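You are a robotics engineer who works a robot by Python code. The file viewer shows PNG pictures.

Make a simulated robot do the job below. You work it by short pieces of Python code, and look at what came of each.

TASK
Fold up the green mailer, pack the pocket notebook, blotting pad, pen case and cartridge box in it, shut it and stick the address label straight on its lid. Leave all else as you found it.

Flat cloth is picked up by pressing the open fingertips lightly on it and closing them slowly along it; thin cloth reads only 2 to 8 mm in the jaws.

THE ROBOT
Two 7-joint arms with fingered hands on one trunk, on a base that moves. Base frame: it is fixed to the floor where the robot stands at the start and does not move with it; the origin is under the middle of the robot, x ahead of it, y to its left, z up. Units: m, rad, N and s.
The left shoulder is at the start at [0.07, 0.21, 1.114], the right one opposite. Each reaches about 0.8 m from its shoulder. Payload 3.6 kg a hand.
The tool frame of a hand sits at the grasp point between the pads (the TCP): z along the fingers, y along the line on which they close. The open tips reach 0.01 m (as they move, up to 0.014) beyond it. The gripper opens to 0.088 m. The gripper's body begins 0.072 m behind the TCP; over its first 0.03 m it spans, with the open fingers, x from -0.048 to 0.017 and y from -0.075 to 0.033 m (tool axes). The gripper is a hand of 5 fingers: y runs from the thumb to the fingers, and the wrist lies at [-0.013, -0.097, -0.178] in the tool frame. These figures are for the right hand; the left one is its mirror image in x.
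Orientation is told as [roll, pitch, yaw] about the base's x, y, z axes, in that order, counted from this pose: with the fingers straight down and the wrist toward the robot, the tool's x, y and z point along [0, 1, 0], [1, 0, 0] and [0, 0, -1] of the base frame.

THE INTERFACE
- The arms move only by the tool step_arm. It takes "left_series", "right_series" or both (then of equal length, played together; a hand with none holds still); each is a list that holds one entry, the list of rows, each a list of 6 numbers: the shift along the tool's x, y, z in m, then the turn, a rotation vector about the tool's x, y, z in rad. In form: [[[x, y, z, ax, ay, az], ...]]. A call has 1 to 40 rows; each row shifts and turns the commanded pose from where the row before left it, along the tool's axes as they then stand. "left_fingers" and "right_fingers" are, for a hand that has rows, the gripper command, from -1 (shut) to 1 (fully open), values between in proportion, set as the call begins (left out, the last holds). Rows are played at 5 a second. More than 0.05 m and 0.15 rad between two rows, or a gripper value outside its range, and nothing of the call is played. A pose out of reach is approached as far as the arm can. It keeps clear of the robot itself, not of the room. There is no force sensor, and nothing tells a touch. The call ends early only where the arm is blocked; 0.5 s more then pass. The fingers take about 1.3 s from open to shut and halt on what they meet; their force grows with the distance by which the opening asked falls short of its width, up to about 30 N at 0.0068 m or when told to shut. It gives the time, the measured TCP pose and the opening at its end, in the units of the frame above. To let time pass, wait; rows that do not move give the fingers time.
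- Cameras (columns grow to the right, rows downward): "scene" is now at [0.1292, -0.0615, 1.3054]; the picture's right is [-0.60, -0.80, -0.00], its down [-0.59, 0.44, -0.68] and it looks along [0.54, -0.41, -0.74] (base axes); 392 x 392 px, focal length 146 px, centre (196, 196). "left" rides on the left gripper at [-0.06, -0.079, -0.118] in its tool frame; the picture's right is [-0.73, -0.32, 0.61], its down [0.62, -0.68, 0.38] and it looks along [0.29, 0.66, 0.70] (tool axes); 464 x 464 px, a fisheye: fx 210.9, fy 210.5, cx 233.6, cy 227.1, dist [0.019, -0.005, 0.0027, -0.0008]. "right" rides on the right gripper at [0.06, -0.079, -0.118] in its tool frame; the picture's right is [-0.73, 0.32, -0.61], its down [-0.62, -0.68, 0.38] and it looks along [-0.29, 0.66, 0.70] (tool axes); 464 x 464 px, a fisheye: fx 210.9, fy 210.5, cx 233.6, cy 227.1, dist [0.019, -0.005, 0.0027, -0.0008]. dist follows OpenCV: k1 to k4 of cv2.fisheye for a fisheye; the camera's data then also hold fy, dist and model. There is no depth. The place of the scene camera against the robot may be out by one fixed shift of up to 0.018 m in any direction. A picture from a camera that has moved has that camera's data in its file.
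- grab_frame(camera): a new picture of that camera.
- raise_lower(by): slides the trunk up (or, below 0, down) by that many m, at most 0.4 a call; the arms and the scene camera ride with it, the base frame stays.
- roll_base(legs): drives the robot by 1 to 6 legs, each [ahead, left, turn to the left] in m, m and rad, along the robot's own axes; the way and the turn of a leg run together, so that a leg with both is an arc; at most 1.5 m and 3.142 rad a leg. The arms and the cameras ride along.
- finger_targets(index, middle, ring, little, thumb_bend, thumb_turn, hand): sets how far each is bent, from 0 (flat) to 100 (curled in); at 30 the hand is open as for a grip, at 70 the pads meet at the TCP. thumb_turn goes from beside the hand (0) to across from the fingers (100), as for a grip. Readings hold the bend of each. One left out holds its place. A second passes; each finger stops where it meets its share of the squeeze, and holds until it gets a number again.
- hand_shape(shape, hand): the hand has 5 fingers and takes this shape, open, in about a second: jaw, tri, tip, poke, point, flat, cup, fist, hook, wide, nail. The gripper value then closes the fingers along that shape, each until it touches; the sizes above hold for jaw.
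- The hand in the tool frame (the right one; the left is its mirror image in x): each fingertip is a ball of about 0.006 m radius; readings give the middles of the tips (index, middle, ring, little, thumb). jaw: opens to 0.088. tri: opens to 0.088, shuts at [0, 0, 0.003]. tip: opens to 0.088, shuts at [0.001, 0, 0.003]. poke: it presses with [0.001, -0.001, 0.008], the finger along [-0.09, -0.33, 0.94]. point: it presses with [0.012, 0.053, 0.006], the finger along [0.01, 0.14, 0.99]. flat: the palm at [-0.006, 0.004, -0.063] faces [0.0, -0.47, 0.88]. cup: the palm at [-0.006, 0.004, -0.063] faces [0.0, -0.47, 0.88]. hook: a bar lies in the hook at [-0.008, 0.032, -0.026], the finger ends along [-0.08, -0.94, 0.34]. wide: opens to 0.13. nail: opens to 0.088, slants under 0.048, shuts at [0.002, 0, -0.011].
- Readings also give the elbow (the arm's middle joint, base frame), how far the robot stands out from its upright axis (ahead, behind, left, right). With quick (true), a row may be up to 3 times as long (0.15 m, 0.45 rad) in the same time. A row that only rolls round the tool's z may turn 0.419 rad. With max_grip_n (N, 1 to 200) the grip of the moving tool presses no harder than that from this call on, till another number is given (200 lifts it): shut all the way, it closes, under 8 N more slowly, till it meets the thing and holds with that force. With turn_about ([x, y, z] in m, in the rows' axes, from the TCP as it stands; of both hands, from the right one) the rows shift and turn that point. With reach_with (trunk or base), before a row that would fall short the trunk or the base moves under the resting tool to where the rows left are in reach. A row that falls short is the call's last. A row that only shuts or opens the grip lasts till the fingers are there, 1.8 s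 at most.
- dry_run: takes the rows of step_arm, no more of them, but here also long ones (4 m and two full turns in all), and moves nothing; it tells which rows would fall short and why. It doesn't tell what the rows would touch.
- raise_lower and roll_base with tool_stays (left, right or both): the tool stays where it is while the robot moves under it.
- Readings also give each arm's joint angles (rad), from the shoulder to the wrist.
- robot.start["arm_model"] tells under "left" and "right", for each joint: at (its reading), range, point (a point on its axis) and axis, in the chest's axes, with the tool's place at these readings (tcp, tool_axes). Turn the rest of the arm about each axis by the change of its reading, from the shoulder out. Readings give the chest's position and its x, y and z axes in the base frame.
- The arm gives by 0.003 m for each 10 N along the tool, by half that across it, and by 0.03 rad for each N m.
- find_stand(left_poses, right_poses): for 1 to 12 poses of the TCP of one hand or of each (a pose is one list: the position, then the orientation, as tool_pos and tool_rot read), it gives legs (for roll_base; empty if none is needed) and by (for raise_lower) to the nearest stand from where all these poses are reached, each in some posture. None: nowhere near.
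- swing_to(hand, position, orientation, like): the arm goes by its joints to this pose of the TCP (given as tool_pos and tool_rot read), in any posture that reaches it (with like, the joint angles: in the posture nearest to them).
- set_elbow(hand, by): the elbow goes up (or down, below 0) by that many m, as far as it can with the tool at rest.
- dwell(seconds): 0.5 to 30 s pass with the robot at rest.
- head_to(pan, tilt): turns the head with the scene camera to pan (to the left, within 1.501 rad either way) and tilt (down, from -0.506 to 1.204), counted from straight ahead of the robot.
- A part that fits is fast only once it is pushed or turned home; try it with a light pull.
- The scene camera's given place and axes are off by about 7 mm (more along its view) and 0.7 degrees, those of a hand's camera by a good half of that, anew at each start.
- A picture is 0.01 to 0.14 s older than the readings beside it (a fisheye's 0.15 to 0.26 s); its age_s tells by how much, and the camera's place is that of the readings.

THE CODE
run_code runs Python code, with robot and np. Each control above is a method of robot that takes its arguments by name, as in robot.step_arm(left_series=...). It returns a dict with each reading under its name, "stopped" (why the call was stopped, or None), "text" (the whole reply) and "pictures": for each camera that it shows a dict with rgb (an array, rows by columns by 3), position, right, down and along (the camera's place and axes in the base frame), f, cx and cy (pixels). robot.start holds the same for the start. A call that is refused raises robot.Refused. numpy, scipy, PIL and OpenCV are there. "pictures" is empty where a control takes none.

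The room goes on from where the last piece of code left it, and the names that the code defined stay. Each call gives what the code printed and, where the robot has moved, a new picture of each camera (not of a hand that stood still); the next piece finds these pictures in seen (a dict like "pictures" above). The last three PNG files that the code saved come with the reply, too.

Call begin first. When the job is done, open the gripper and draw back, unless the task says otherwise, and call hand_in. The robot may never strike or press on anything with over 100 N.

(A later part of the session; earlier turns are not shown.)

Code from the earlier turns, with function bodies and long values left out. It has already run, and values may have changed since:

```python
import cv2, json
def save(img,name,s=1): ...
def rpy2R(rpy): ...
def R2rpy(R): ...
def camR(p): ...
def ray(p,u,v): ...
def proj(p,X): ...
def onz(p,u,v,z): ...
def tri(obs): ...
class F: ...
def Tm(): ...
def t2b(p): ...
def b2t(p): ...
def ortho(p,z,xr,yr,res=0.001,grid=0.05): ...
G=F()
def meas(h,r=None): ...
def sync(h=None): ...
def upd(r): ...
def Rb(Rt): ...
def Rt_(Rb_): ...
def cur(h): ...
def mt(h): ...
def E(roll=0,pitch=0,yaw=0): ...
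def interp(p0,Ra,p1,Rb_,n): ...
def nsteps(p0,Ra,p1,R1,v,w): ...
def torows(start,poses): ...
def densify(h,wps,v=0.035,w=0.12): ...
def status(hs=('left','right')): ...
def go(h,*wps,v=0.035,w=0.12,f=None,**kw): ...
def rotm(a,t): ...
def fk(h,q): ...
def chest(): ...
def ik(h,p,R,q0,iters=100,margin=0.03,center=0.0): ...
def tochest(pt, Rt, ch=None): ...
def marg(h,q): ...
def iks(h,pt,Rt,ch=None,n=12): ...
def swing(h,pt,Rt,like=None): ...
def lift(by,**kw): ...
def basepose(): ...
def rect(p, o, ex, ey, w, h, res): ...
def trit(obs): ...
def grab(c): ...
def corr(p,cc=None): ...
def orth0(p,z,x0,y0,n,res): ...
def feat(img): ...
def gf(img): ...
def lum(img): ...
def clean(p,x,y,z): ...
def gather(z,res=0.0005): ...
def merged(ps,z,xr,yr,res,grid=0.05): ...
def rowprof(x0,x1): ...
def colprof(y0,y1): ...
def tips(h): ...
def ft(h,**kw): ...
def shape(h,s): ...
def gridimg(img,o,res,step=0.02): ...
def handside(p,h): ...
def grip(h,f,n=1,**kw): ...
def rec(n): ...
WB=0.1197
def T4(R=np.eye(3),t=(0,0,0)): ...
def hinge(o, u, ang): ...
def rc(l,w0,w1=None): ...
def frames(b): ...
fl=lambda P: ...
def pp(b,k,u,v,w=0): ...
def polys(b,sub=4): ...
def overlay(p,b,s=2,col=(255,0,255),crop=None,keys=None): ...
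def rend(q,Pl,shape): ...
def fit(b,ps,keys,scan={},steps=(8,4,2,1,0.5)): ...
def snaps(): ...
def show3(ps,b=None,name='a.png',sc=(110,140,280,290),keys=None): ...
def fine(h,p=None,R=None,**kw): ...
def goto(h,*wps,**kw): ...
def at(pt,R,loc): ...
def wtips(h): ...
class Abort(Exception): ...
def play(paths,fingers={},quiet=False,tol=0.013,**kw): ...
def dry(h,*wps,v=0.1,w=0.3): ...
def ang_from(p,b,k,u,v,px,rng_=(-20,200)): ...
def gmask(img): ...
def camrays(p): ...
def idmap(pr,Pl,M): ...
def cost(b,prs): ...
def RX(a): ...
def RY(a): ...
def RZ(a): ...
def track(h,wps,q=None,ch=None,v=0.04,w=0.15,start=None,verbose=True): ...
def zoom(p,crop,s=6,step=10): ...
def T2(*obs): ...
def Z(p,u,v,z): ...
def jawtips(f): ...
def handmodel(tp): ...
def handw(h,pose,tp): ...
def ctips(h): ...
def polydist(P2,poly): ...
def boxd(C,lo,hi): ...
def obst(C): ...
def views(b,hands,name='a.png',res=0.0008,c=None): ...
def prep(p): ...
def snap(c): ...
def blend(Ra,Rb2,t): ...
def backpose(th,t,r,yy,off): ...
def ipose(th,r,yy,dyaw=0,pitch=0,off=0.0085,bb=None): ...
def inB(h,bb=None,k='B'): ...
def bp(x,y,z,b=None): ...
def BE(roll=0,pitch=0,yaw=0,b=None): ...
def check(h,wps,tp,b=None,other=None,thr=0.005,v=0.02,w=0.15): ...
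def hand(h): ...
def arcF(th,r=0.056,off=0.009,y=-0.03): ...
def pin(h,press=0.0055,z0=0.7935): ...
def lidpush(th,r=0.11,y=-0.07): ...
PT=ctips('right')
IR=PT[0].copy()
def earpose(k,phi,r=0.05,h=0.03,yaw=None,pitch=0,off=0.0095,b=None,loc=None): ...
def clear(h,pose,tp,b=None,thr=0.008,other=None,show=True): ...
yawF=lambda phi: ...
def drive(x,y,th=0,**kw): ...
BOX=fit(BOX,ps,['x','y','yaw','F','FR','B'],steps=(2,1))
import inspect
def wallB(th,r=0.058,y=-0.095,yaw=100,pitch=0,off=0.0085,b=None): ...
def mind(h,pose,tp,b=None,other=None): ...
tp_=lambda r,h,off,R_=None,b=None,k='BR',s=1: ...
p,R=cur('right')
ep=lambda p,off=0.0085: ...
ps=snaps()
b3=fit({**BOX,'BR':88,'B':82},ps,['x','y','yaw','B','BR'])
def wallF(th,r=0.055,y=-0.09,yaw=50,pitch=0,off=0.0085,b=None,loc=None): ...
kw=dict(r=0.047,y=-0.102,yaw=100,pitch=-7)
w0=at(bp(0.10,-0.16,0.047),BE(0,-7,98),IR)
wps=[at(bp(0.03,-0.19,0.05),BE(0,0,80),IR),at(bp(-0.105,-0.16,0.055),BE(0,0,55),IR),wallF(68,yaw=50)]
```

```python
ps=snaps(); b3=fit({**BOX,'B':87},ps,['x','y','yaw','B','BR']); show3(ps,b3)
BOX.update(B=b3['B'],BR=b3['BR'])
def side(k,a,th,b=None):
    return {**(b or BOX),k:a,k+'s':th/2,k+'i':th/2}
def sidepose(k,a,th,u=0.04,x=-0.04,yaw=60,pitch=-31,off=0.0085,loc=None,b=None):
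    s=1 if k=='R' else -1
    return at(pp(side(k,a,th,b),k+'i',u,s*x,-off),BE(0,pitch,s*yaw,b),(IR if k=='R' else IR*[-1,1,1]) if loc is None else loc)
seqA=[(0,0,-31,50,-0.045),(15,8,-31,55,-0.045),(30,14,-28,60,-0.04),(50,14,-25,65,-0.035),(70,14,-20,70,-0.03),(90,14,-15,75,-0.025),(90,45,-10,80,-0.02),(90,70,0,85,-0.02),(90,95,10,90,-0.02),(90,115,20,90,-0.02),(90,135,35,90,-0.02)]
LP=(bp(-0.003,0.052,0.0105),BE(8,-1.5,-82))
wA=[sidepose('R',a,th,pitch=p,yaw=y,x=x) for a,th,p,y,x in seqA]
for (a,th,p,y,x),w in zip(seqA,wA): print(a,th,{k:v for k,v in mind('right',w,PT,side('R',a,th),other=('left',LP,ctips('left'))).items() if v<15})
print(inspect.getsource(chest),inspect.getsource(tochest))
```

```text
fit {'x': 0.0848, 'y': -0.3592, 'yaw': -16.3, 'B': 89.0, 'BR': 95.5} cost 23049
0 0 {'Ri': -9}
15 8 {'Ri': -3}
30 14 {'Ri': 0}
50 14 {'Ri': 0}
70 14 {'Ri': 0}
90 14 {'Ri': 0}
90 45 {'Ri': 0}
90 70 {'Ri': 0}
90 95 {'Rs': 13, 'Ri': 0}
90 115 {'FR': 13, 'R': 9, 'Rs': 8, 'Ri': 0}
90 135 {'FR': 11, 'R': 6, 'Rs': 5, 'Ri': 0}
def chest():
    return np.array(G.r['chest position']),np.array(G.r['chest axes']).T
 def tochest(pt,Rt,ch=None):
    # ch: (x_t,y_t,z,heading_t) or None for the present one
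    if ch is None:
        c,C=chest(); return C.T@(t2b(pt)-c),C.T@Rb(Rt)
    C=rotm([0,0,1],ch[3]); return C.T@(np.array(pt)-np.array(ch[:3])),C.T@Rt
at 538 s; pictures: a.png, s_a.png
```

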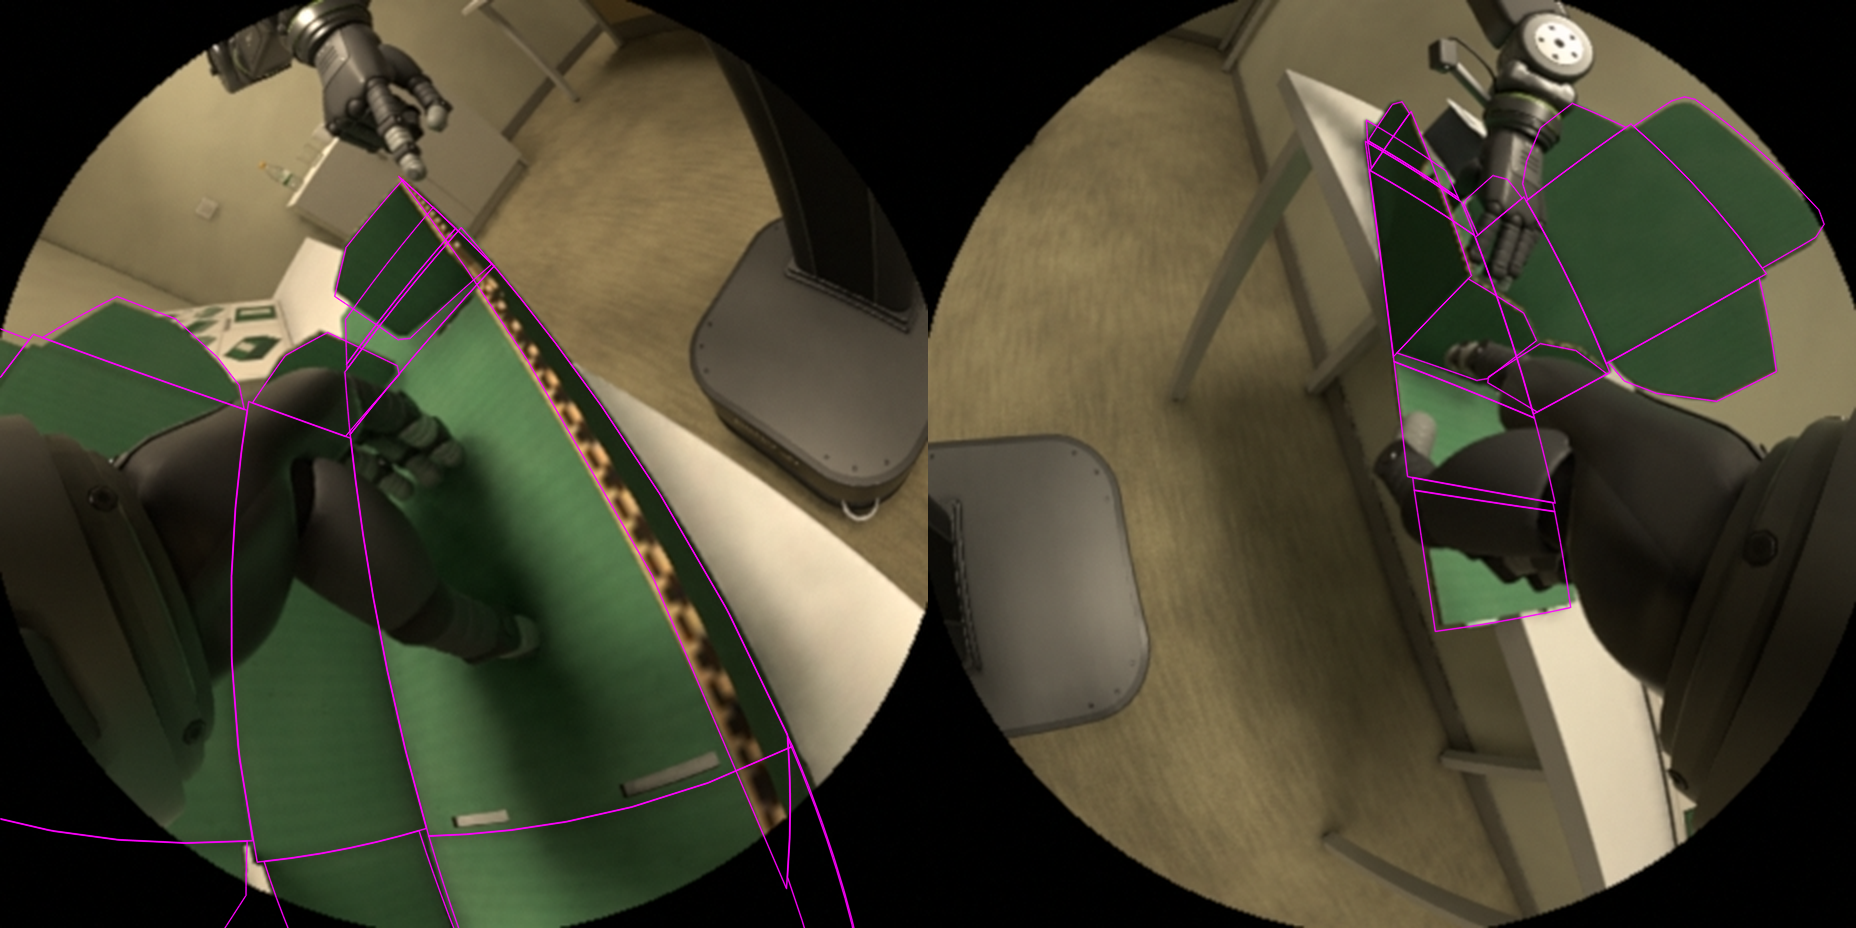

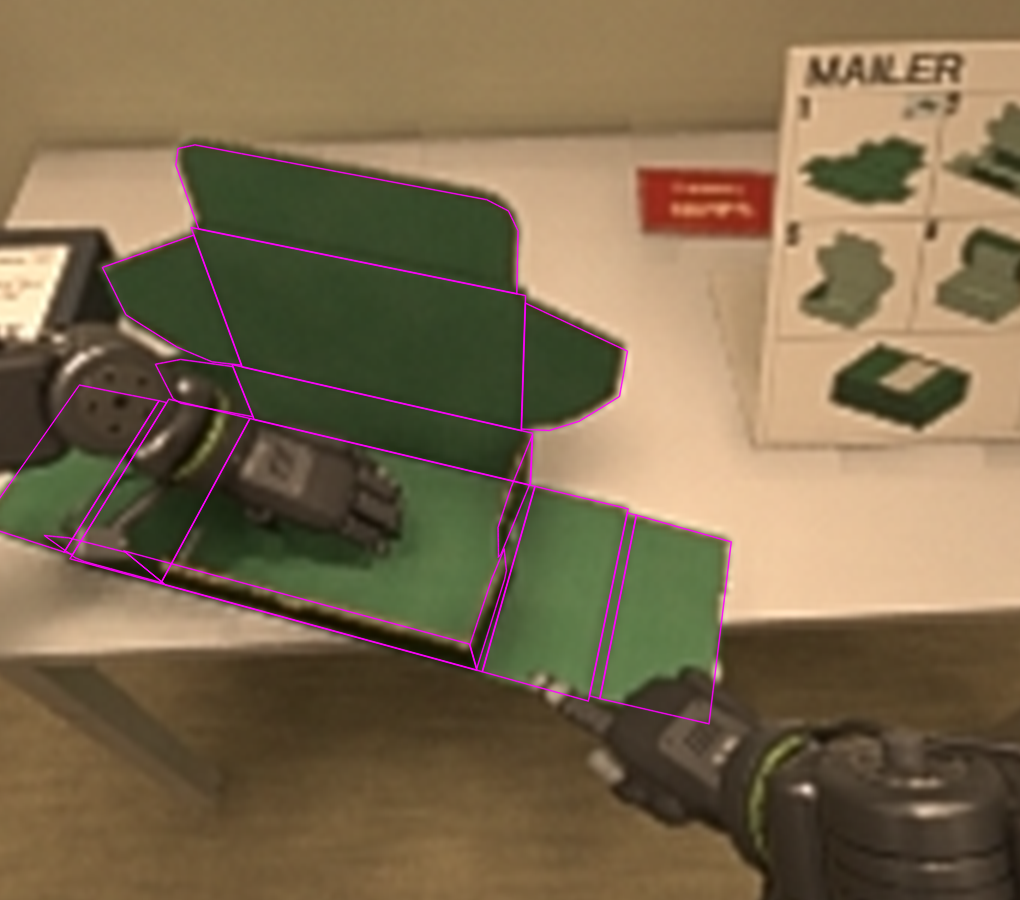

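```python
BOX.update(x=0.0852,y=-0.3588,yaw=-16.25)
GOOD={'right':np.array([1.1,0.95,-1.75,2.0,1.0,-0.75,0.1]),'left':np.array([1.08,0.89,-1.64,1.82,1.65,-0.71,-1.09])}
def seqmarg(h,wps,ch=None,q=None):
    q=GOOD[h].copy() if q is None else np.array(q); out=[]
    for i,(p,R) in enumerate(wps):
        q,ok=ik(h,*tochest(p,R,ch),q,center=0.1,iters=150 if i==0 else 80); out.append(round(marg(h,q),2) if ok else -1)
    return out
def pinchpose(k,pitch,y,z,x=0.0,b=None):
    s=1 if k=='R' else -1
    return (bp(x,-s*(WB-y),z,b),BE(0,pitch,s*90,b))
wA=[sidepose('R',a,th,pitch=p,yaw=y,x=x) for a,th,p,y,x in seqA]
wA[0]=sidepose('R',0,0,pitch=-40,yaw=55,x=-0.045)
wP=[pinchpose('R',-55,-0.02,0.09),pinchpose('R',-30,0.01,0.055),pinchpose('R',0,0.004,0.03)]
print('chest now',b2t(G.r['chest position']),basepose())
for cx in (-0.30,-0.34,-0.38):
  for cy in (-0.42,-0.36,-0.30):
    for cz in (1.2,):
      for th in (0,-0.25):
        ch=(cx,cy,cz,th)
        print(ch,'F',seqmarg('right',[wallF(68,yaw=60)],ch),'A',seqmarg('right',wA[::2],ch),'P',seqmarg('right',wP,ch),'L',seqmarg('left',[LP],ch))
```

```text
chest now [-0.3428 -0.4559  1.1998] (np.float64(-0.3428539916123686), np.float64(-0.4542216534198538), -0.025000000000000022)
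(-0.3, -0.42, 1.2, 0) F [-1] A [np.float64(0.37), np.float64(0.2), np.float64(0.08), np.float64(0.11), np.float64(0.23), np.float64(0.23)] P [np.float64(0.59), np.float64(0.46), np.float64(0.41)] L [np.float64(0.65)]
(-0.3, -0.42, 1.2, -0.25) F [np.float64(0.09)] A [np.float64(0.81), np.float64(0.37), np.float64(0.18), np.float64(0.27), np.float64(0.43), np.float64(0.26)] P [np.float64(0.54), np.float64(0.51), np.float64(0.39)] L [np.float64(0.48)]
(-0.3, -0.36, 1.2, 0) F [-1] A [np.float64(0.37), np.float64(0.07), -1, np.float64(0.03), np.float64(0.04), -1] P [np.float64(0.57), np.float64(0.48), np.float64(0.16)] L [np.float64(0.67)]
(-0.3, -0.36, 1.2, -0.25) F [np.float64(0.05)] A [np.float64(0.76), np.float64(0.46), np.float64(0.25), np.float64(0.29), np.float64(0.4), np.float64(0.26)] P [np.float64(0.43), np.float64(0.64), np.float64(0.48)] L [np.float64(0.49)]
(-0.3, -0.3, 1.2, 0) F [-1] A [np.float64(0.5), np.float64(0.56), np.float64(0.28), np.float64(0.22), np.float64(0.12), np.float64(0.03)] P [np.float64(0.4), np.float64(0.55), np.float64(0.41)] L [np.float64(0.72)]
(-0.3, -0.3, 1.2, -0.25) F [np.float64(0.05)] A [np.float64(0.56), np.float64(0.59), np.float64(0.36), np.float64(0.35), np.float64(0.26), -1] P [np.float64(0.3), np.float64(0.57), np.float64(0.48)] L [np.float64(0.53)]
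(-0.34, -0.42, 1.2, 0) F [np.float64(0.05)] A [np.float64(0.49), np.float64(0.36), np.float64(0.16), np.float64(0.23), np.float64(0.37), np.float64(0.23)] P [np.float64(0.64), np.float64(0.58), np.float64(0.53)] L [np.float64(0.66)]
(-0.34, -0.42, 1.2, -0.25) F [np.float64(0.18)] A [np.float64(0.88), np.float64(0.43), np.float64(0.29), np.float64(0.4), np.float64(0.51), np.float64(0.26)] P [np.float64(0.51), np.float64(0.73), np.float64(0.49)] L [np.float64(0.62)]
(-0.34, -0.36, 1.2, 0) F [-1] A [np.float64(0.52), np.float64(0.25), np.float64(0.23), np.float64(0.26), np.float64(0.35), np.float64(0.19)] P [np.float64(0.54), np.float64(0.6), np.float64(0.06)] L [np.float64(0.69)]
(-0.34, -0.36, 1.2, -0.25) F [np.float64(0.13)] A [np.float64(0.79), np.float64(0.52), np.float64(0.35), np.float64(0.15), np.float64(0.49), np.float64(0.3)] P [np.float64(0.39), np.float64(0.63), np.float64(0.49)] L [np.float64(0.62)]
(-0.34, -0.3, 1.2, 0) F [np.float64(0.03)] A [np.float64(0.5), np.float64(0.6), np.float64(0.35), np.float64(0.1), np.float64(0.04), -1] P [np.float64(0.29), np.float64(0.58), np.float64(0.51)] L [np.float64(0.7)]
(-0.34, -0.3, 1.2, -0.25) F [np.float64(0.14)] A [np.float64(0.58), np.float64(0.65), np.float64(0.45), np.float64(0.23), np.float64(0.32), np.float64(0.03)] P [np.float64(0.27), np.float64(0.51), np.float64(0.47)] L [np.float64(0.66)]
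(-0.38, -0.42, 1.2, 0) F [np.float64(0.13)] A [np.float64(0.64), np.float64(0.42), np.float64(0.26), np.float64(0.36), np.float64(0.47), np.float64(0.23)] P [np.float64(0.63), np.float64(0.58), np.float64(0.08)] L [np.float64(0.6)]
(-0.38, -0.42, 1.2, -0.25) F [np.float64(0.28)] A [np.float64(0.94), np.float64(0.52), np.float64(0.41), np.float64(0.55), np.float64(0.57), np.float64(0.26)] P [np.float64(0.46), np.float64(0.67), np.float64(0.5)] L [np.float64(0.77)]
(-0.38, -0.36, 1.2, 0) F [np.float64(0.1)] A [np.float64(0.73), np.float64(0.52), np.float64(0.33), np.float64(0.38), np.float64(0.5), np.float64(0.22)] P [np.float64(0.5), np.float64(0.59), np.float64(0.5)] L [np.float64(0.63)]
(-0.38, -0.36, 1.2, -0.25) F [np.float64(0.24)] A [np.float64(0.81), np.float64(0.6), np.float64(0.4), np.float64(0.11), np.float64(0.06), np.float64(0.06)] P [np.float64(0.35), np.float64(0.57), np.float64(0.48)] L [np.float64(0.77)]
(-0.38, -0.3, 1.2, 0) F [np.float64(0.11)] A [np.float64(0.54), np.float64(0.65), np.float64(0.44), np.float64(0.45), np.float64(0.37), np.float64(0.04)] P [np.float64(0.27), np.float64(0.53), np.float64(0.49)] L [np.float64(0.65)]
(-0.38, -0.3, 1.2, -0.25) F [np.float64(0.24)] A [np.float64(0.59), np.float64(0.73), np.float64(0.47), np.float64(0.25), np.float64(0.2), np.float64(0.15)] P [np.float64(0.22), np.float64(0.46), np.float64(0.46)] L [np.float64(0.78)]
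at 538 s; pictures: none, as the robot has not moved
```

```python
def seqmarg(h,wps,ch=None,q=None):
    q=GOOD[h].copy() if q is None else np.array(q); out=[]
    for i,(p,R) in enumerate(wps):
        q,ok=ik(h,*tochest(p,R,ch),q,center=0.1,iters=150 if i==0 else 80); out.append(round(float(marg(h,q)),2) if ok else -1)
    return out
def safe(h,wps,**kw):
    o=track(h,wps,verbose=False); m=[round(float(marg(h,q)),2) if ok else -1 for q,ok in o]; print(h,'margins',m)
    if min(m)<0: raise Abort('ik')
sync()
w=at(bp(-0.04,-0.21,0.08),BE(0,0,72),IR); safe('right',[w]); go('right',w,v=0.02,quiet=True)
p,R=cur('left'); go('left',(p+[0,0,0.02],R),v=0.008,quiet=True)
w=(bp(-0.008,0.052,0.035),BE(8,-1.5,-82)); check('left',[w],ctips('left'),BOX,thr=0.012); go('left',w,v=0.015,quiet=True)
drive(-0.38,-0.42,-0.25,tool_stays='both'); status()
ps=snaps(); b3=fit(BOX,ps,['x','y','yaw','B','F']); show3(ps,b3)
```

```text
right margins [-1]
Traceback (most recent call last):
  File "code90", line 10, in <module>
    w=at(bp(-0.04,-0.21,0.08),BE(0,0,72),IR); safe('right',[w]); go('right',w,v=0.02,quiet=True)
                                              ~~~~^^^^^^^^^^^^^
  File "code90", line 8, in safe
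    if min(m)<0: raise Abort('ik')
                 ^^^^^^^^^^^^^^^^^
Abort: ik
at 538 s; pictures: none, as the robot has not moved
```

```python
w1=at(bp(0.0,-0.19,0.052),BE(0,0,74),IR); w2=at(bp(-0.0,-0.22,0.07),BE(0,0,78),IR)
track('right',[w1,w2]); ok=dry('right',w1,w2)
if ok:
    go('right',w1,w2,v=0.02)
    p,R=cur('left'); go('left',(p+[0,0,0.02],R),v=0.008,quiet=True)
    w=(bp(-0.008,0.052,0.035),BE(8,-1.5,-82)); check('left',[w],ctips('left'),BOX,thr=0.012); go('left',w,v=0.015,quiet=True)
    drive(-0.38,-0.42,-0.25,tool_stays='both'); status()
    ps=snaps(); b3=fit(BOX,ps,['x','y','yaw','B','F']); show3(ps,b3)
```

```text
0 ok [ 1.03  1.16 -1.77  2.23  0.72 -0.55  0.33] margin 0.29
1 ok [ 1.13  1.27 -1.82  2.24  1.02 -0.5  -0.  ] margin 0.28
3 rows: ['every row is in reach']
right t-pos [-0.0037 -0.6466  0.8324] rpy [ 0.  -0.4 61.7] err mm [ 1.5 -1.1 -0.3] rot err [ 0.4 -0.2 -0. ] w 0.0406 q [1.281, 1.253, -2.004, 2.236, 0.96, -0.445, 0.079] elb [-0.17 -0.95  1.16]
left check: clear
base [-0.3777 -0.4202 -0.253 ] chest [-0.3778 -0.4198  1.2006] []
left t-pos [ 0.0899 -0.3056  0.8111] rpy [  7.6  -2.6 -98.3] err mm [0. 0. 0.] rot err [0. 0. 0.] w 0.0714 q [1.033, 1.171, -1.618, 1.81, 1.878, -0.592, -1.241] elb [-0.07 -0.    1.13]
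right t-pos [-0.0031 -0.6452  0.8331] rpy [-0.1 -0.1 61.7] err mm [0. 0. 0.] rot err [0. 0. 0.] w 0.0406 q [1.431, 0.909, -2.042, 1.936, 1.522, -0.445, -0.407] elb [-0.22 -0.91  1.16]
fit {'x': 0.0849, 'y': -0.3591, 'yaw': -15.95, 'B': 88.5, 'F': 84.0} cost 21262
at 546 s; pictures: scene, right, left, a.png, s_a.png
```

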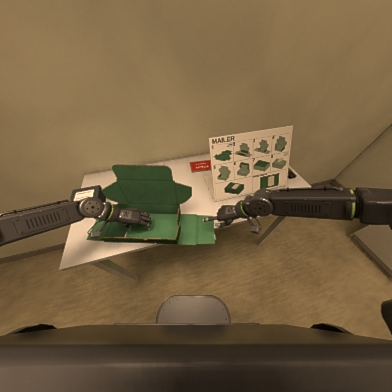

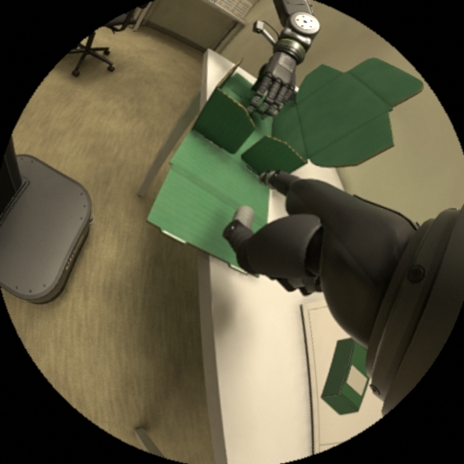

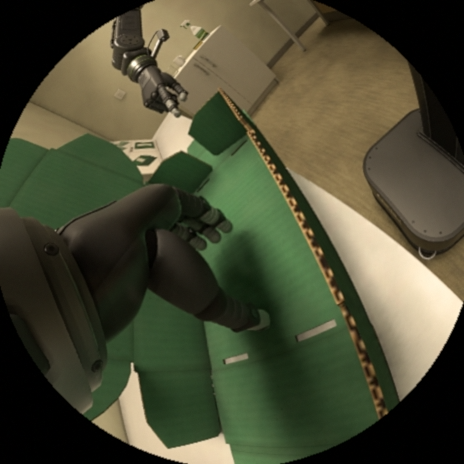

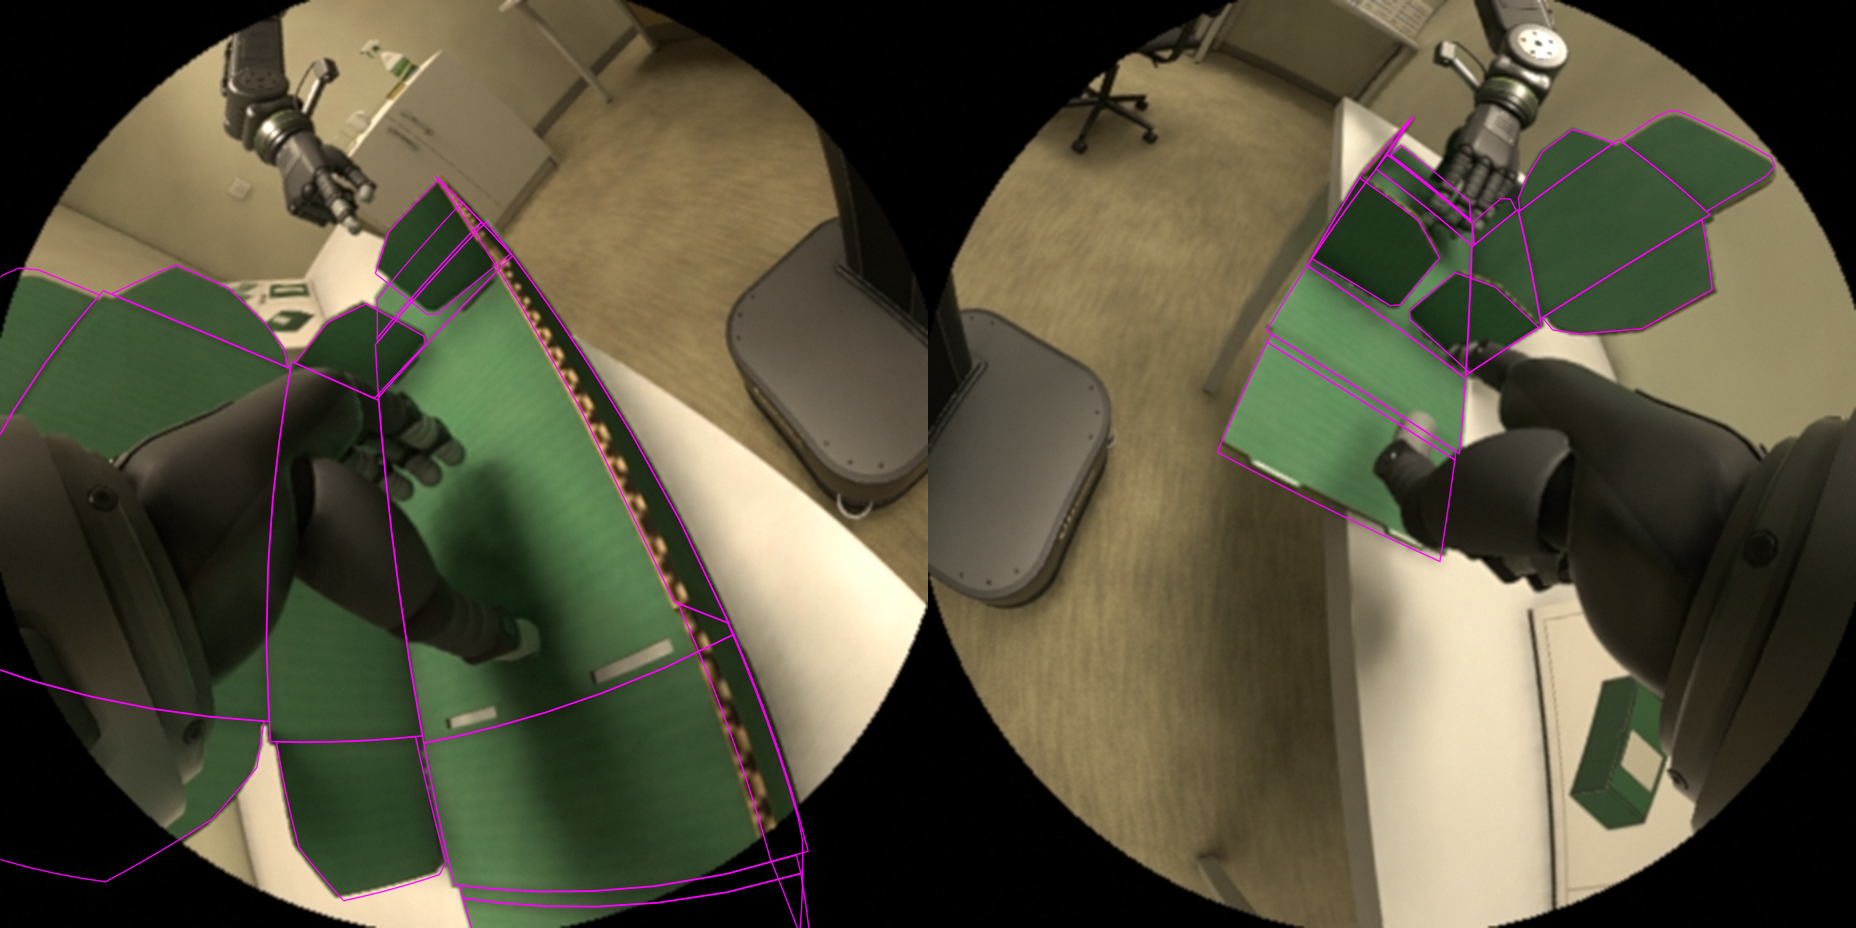

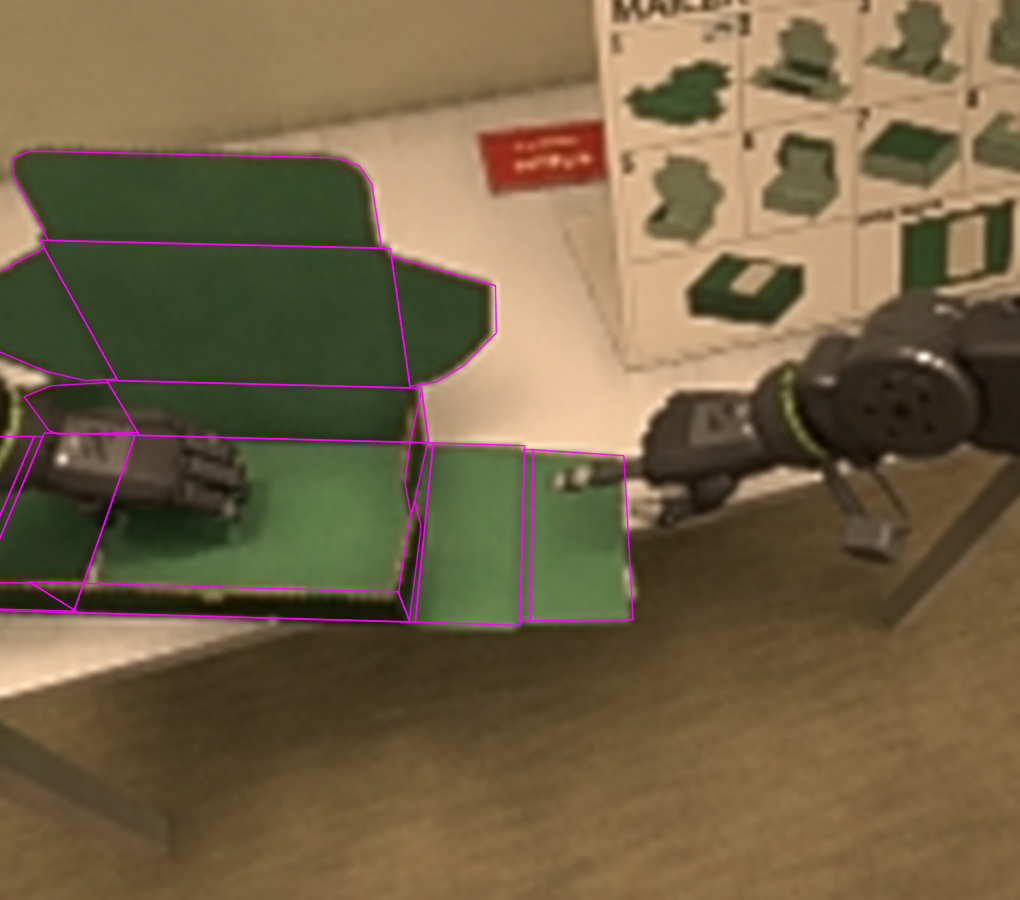

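```python
BOX.update(x=0.085,y=-0.359,yaw=-16.1,B=88.5)
LP=(bp(-0.006,0.036,0.0105),BE(8,-1.5,-84))
for th in (60,90,120,150): print(th,{k:v for k,v in mind('left',LP,ctips('left'),side('R',90,th)).items() if v<20})
goto('left',(LP[0]+[0,0,0.014],LP[1]),v=0.012); pin('left',press=0.007)
kw=dict(r=0.052,y=-0.095,yaw=55,pitch=0)
wps=[at(bp(-0.105,-0.16,0.055),BE(0,0,62),IR),wallF(68,**kw)]
check('right',wps,PT,BOX,other=hand('left'),thr=0.015); safe('right',wps+[wallF(92,**kw)])
goto('right',*wps,v=0.025)
go('right',wallF(82,**kw),wallF(92,**kw),v=0.005); print(tips('right')[0])
upd(robot.dwell(seconds=2))
go('right',wallF(70,**kw),wps[0],v=0.012,quiet=True)
ps=snaps(); b3=fit({**BOX,'F':88},ps,['x','y','yaw','B','F','FR']); show3(ps,b3,sc=(70,150,240,270))
```

```text
60 {'table': 2, 'base': -2}
90 {'table': 2, 'base': -2}
120 {'table': 2, 'base': -2}
150 {'table': 2, 'base': -2}
left t-pos [ 0.0884 -0.3224  0.8058] rpy [  7.9  -1.4 -99.9] err mm [-0.9  0.4 -0.7] rot err [0.1 0.1 0.2] w 0.0714 q [1.045, 1.124, -1.634, 1.813, 1.801, -0.592, -1.175] elb [-0.06 -0.01  1.12]
left pin: cmd 0.7865 meas [ 0.0867 -0.3239  0.7926] tips z [0.7898 0.7918 0.7965 0.811  0.79  ]
right check: F@11: index_tip 14
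right margins [0.17, 0.26, 0.29]
right t-pos [-0.0929 -0.4809  0.8064] rpy [-0.3 -0.1 39. ] err mm [ 0.3  0.1 -1.3] rot err [-0.2 -0.3  0.1] w 0.0406 q [0.852, 0.604, -1.744, 2.246, 0.241, -1.089, 0.925] elb [-0.21 -0.84  1.02]
right t-pos [-0.0711 -0.486   0.8141] rpy [-0.3  0.  39.1] err mm [ 2.2  0.7 -0.9] rot err [-0.2 -0.2  0.2] w 0.0401 q [0.901, 0.607, -1.716, 2.218, 0.323, -1.058, 0.887] elb [-0.2  -0.84  1.03]
[ 0.0102  0.0797 -0.0211]
fit {'x': 0.0865, 'y': -0.3563, 'yaw': -15.8, 'B': 88.5, 'F': 112.0, 'FR': 82.0} cost 16977
at 559 s; pictures: scene, right, left, a.png, s_a.png
```

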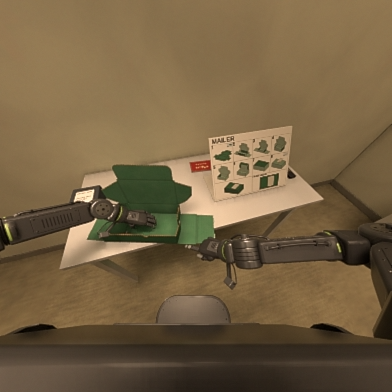

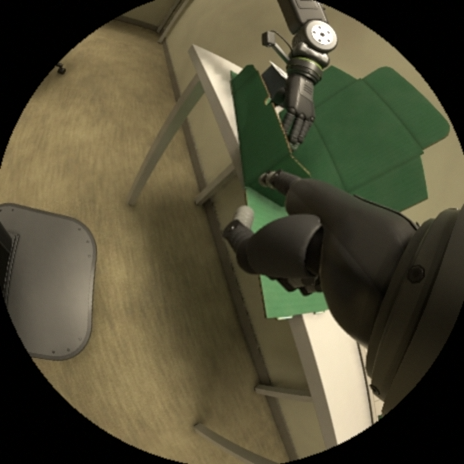

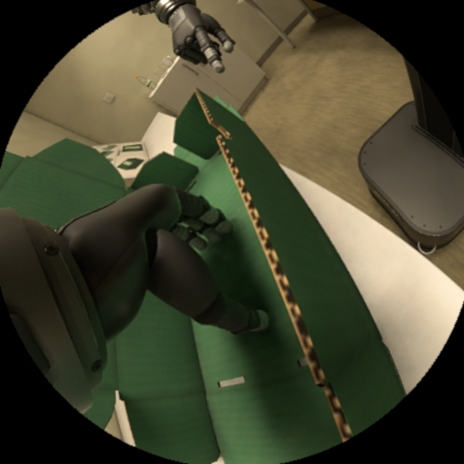

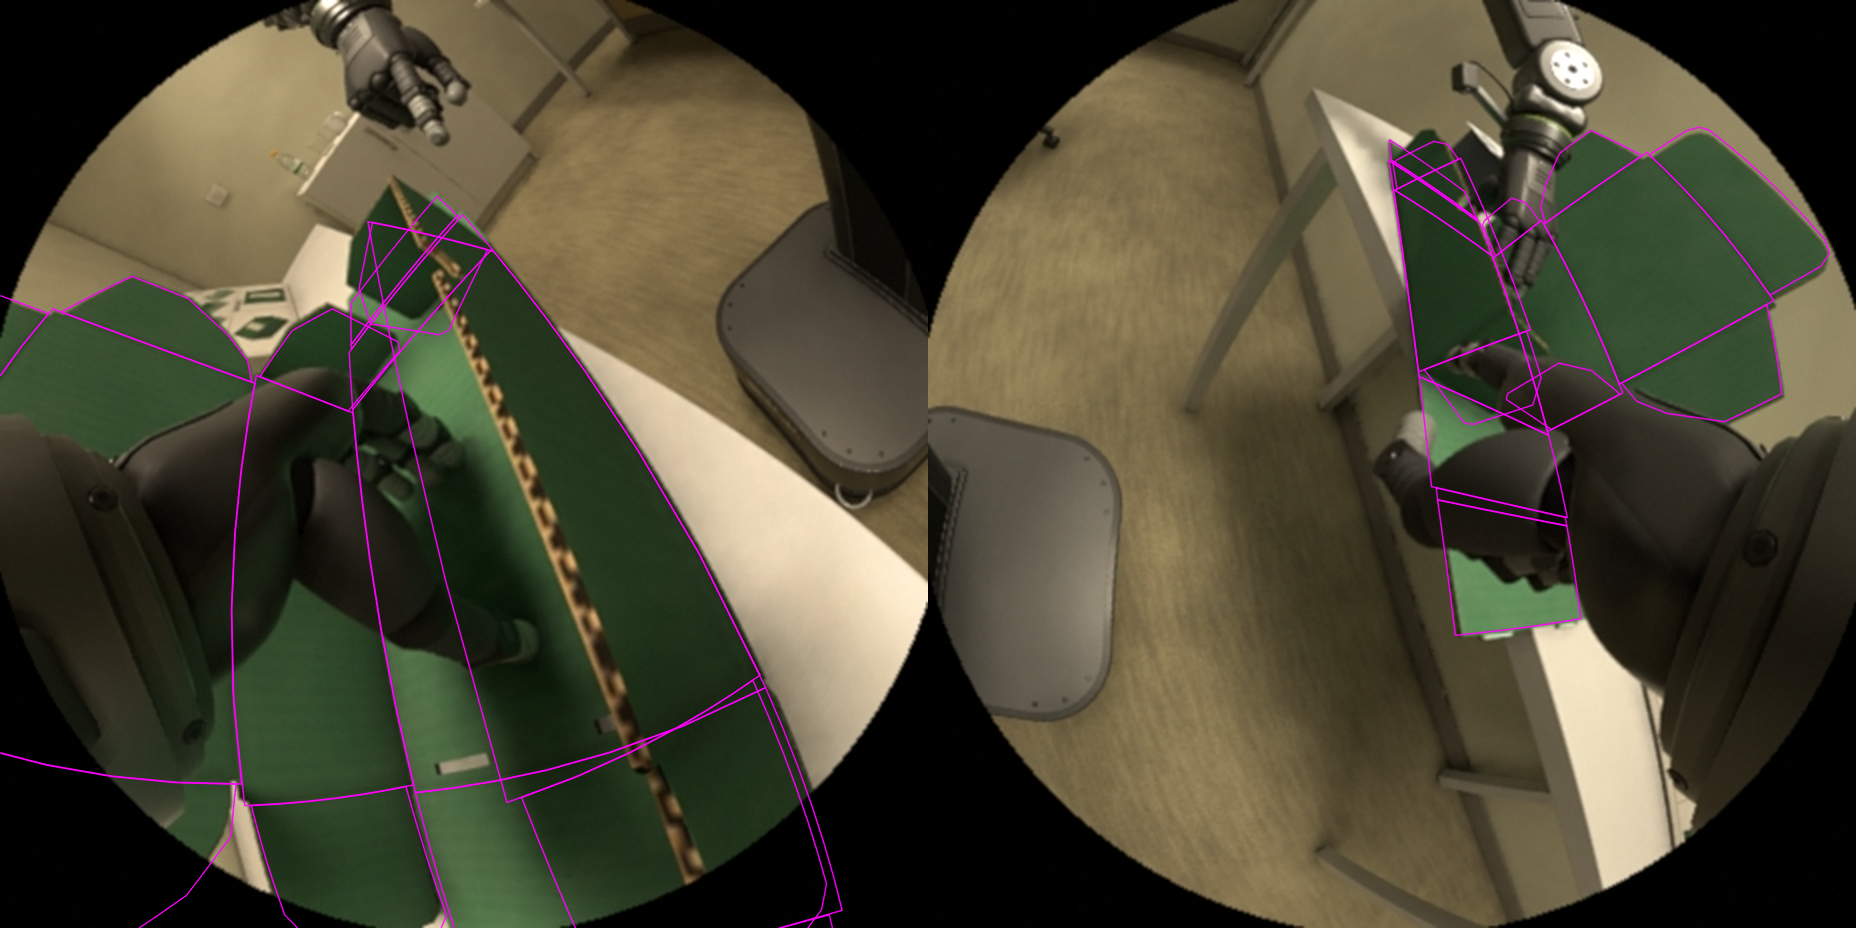

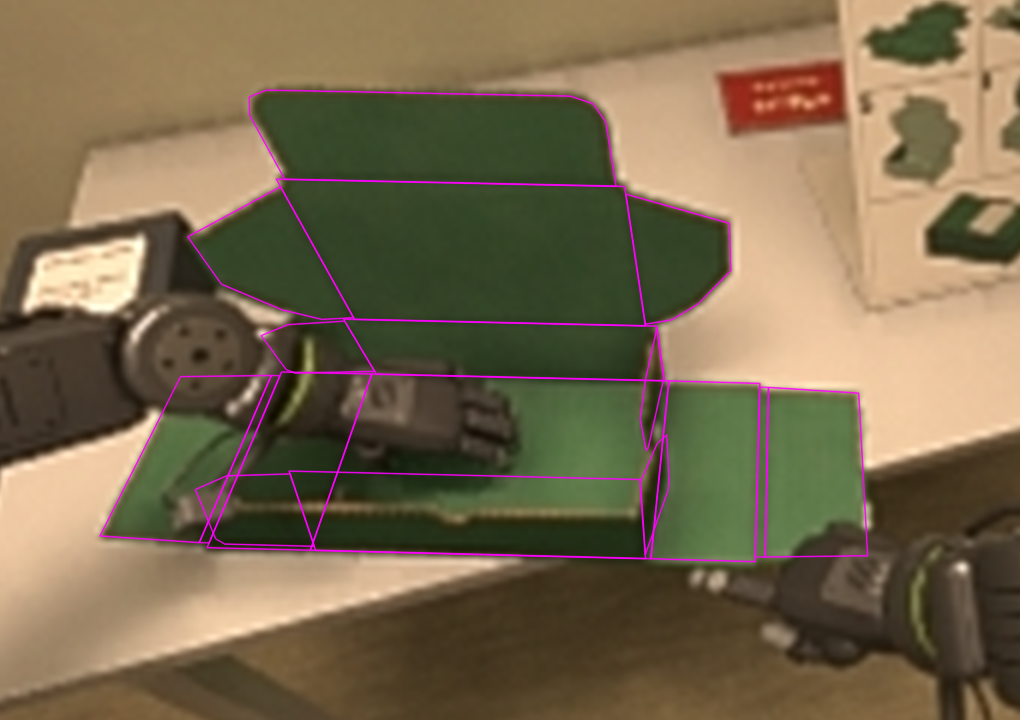

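```python
def tanmap(p):
    a=p['rgb'].astype(float); t=(a[...,0]-a[...,1])/(a.sum(2)/3+25)
    return cv2.GaussianBlur(t.astype(np.float32),(0,0),1.0)
def edgescan(b,ps,key,panel,seg,rng_,n=40):
    out=[]
    for p in ps:
        t=tanmap(p); q=corr(p); sc=[]
        for a in rng_:
            M=frames({**b,key:a})[panel]; s=np.linspace(0,1,n)[:,None]; L=np.array(seg[0])*(1-s)+np.array(seg[1])*s
            X=np.c_[L,np.zeros(n),np.ones(n)]@M.T; uv=proj(q,t2b(X[:,:3])).astype(np.float32)
            sc.append(cv2.remap(t,uv[None,:,0],uv[None,:,1],cv2.INTER_LINEAR).mean())
        i=int(np.argmax(sc)); out.append((float(rng_[i]),round(float(sc[i]),3),round(float(np.median(sc)),3)))
    return out
print(edgescan(BOX,ps,'F','F',[(0.0735,-0.11),(0.0735,0.11)],np.arange(84,110,0.5)))
show3(ps,{**BOX,'F':94},sc=(70,150,240,270),keys=['F','FR','FL','BR','R'])
```

```text
[(90.5, 0.015, -0.1), (92.0, 0.19, -0.274), (94.0, 0.038, -0.038)]
at 559 s; pictures: a.png, s_a.png
```

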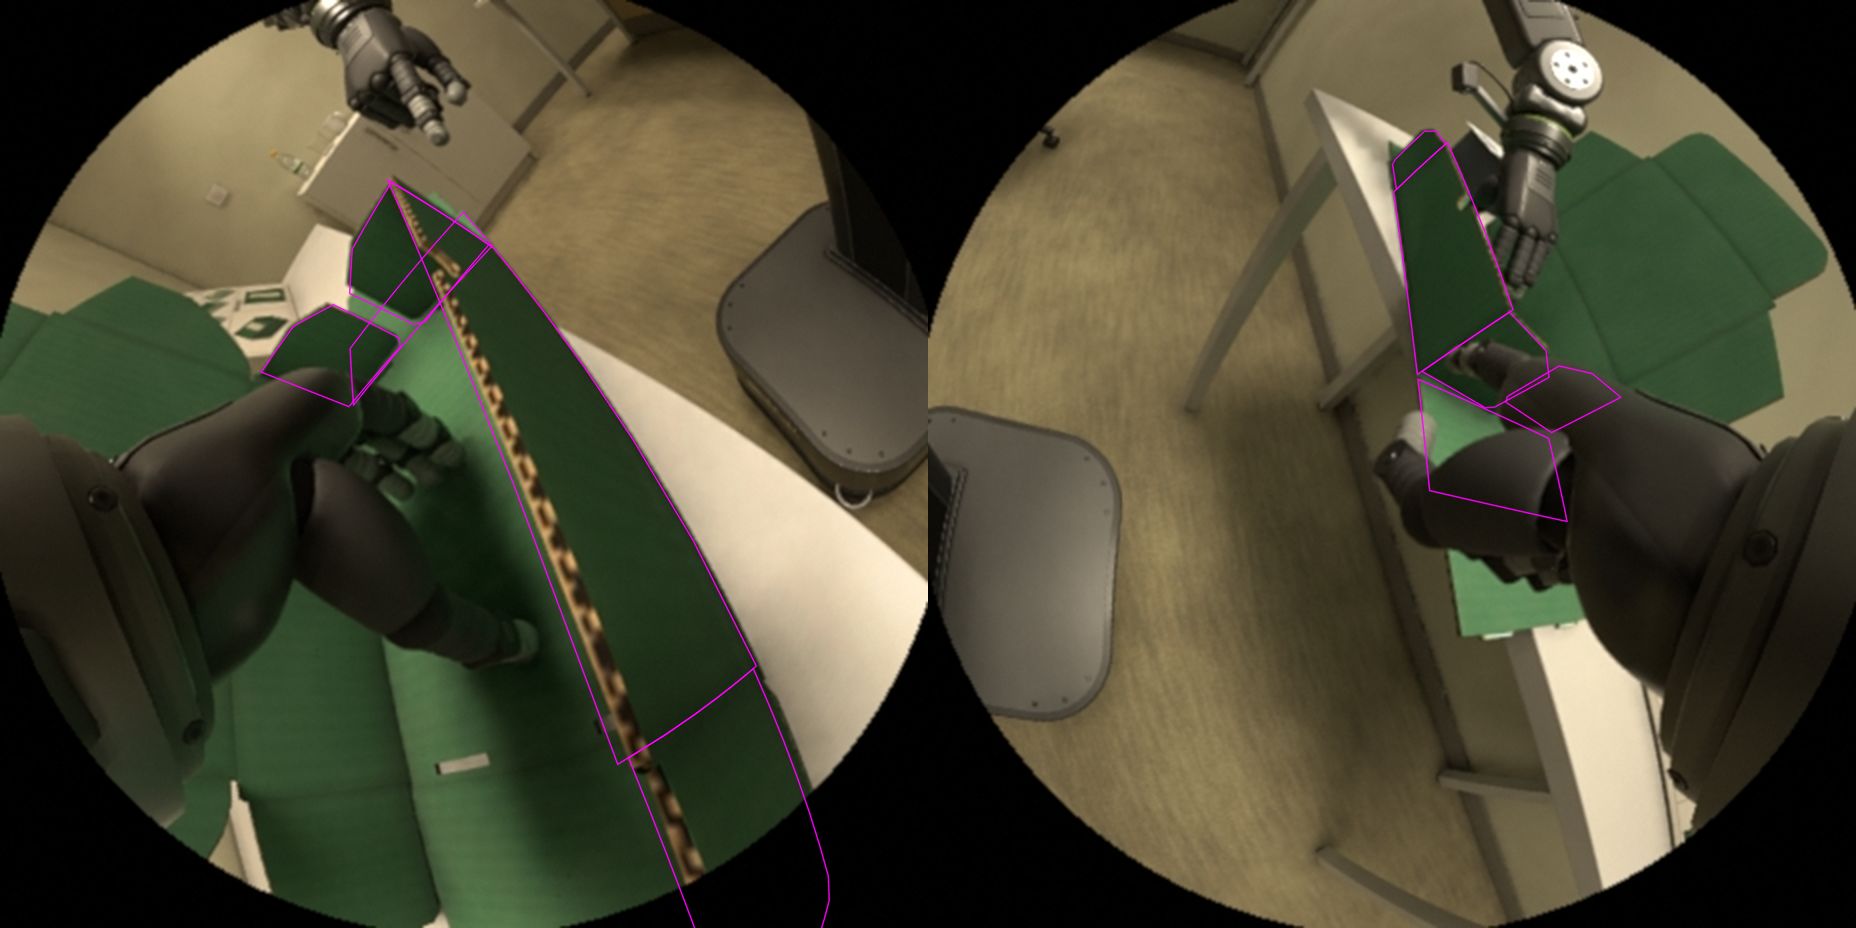

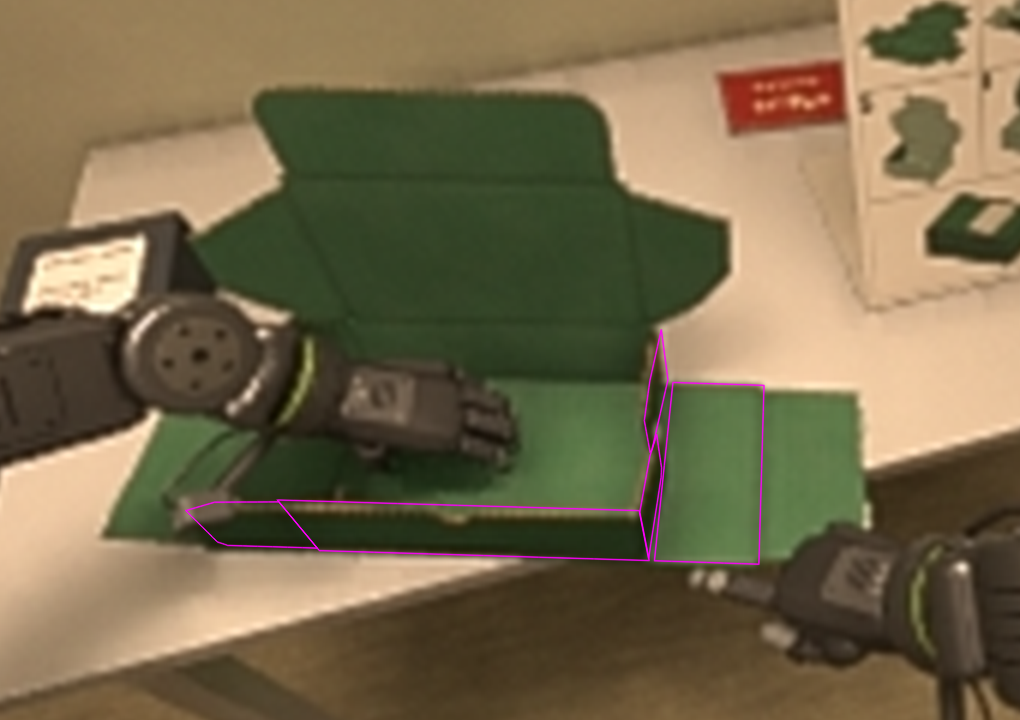

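```python
BOX.update(x=0.0858,y=-0.3575,yaw=-15.9,F=92)
kw=dict(r=0.061,y=-0.085,yaw=88,pitch=15,off=-0.0078)
wps=[at(bp(-0.09,-0.16,0.10),BE(0,5,75),IR),at(bp(-0.048,-0.12,0.10),BE(0,15,88),IR),wallF(104,**kw)]
check('right',wps,PT,BOX,other=hand('left'),thr=0.012); safe('right',wps+[wallF(88,**kw)])
clear('right',wallF(88,**kw),PT,{**BOX,'F':88})
goto('right',*wps,v=0.02)
go('right',wallF(94,**kw),wallF(88.5,**kw),v=0.004); print(tips('right')[0], inB('right',{**BOX,'F':90},'F')[0])
upd(robot.dwell(seconds=0.7))
go('right',wallF(100,**kw),wps[1],v=0.012,quiet=True)
ps=snaps(); print(edgescan(BOX,ps,'F','F',[(0.0735,-0.11),(0.0735,0.11)],np.arange(76,100,0.5)))
show3(ps,{**BOX,'F':88},sc=(70,150,240,270),keys=['F','FR','FL','BR','R','B','Ri'])
```

```text
right check: FR@8: index_tip 11 | F@10: index 11
right margins [0.21, 0.45, 0.47, 0.45]
F: index -1, index_tip -1
right t-pos [-0.0011 -0.5075  0.8421] rpy [-0.2 14.7 71.8] err mm [ 0.2 -0.4  0.7] rot err [ 0.2 -0.2 -0.2] w 0.0405 q [1.374, 0.424, -1.878, 1.861, 1.269, -0.871, 0.007] elb [-0.12 -0.81  1.14]
right t-pos [-0.0167 -0.5035  0.8449] rpy [-0.3 14.7 71.8] err mm [ 0.1 -0.8 -0.4] rot err [ 0.2 -0.3 -0.2] w 0.0405 q [1.388, 0.429, -1.897, 1.923, 1.223, -0.871, 0.08] elb [-0.11 -0.81  1.14]
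[ 0.0101  0.0818 -0.0209] [0.0623 0.0838 0.007 ]
[(87.5, 0.033, -0.079), (90.5, 0.206, -0.132), (91.0, 0.072, -0.012)]
at 567 s; pictures: scene, right, a.png, s_a.png
```

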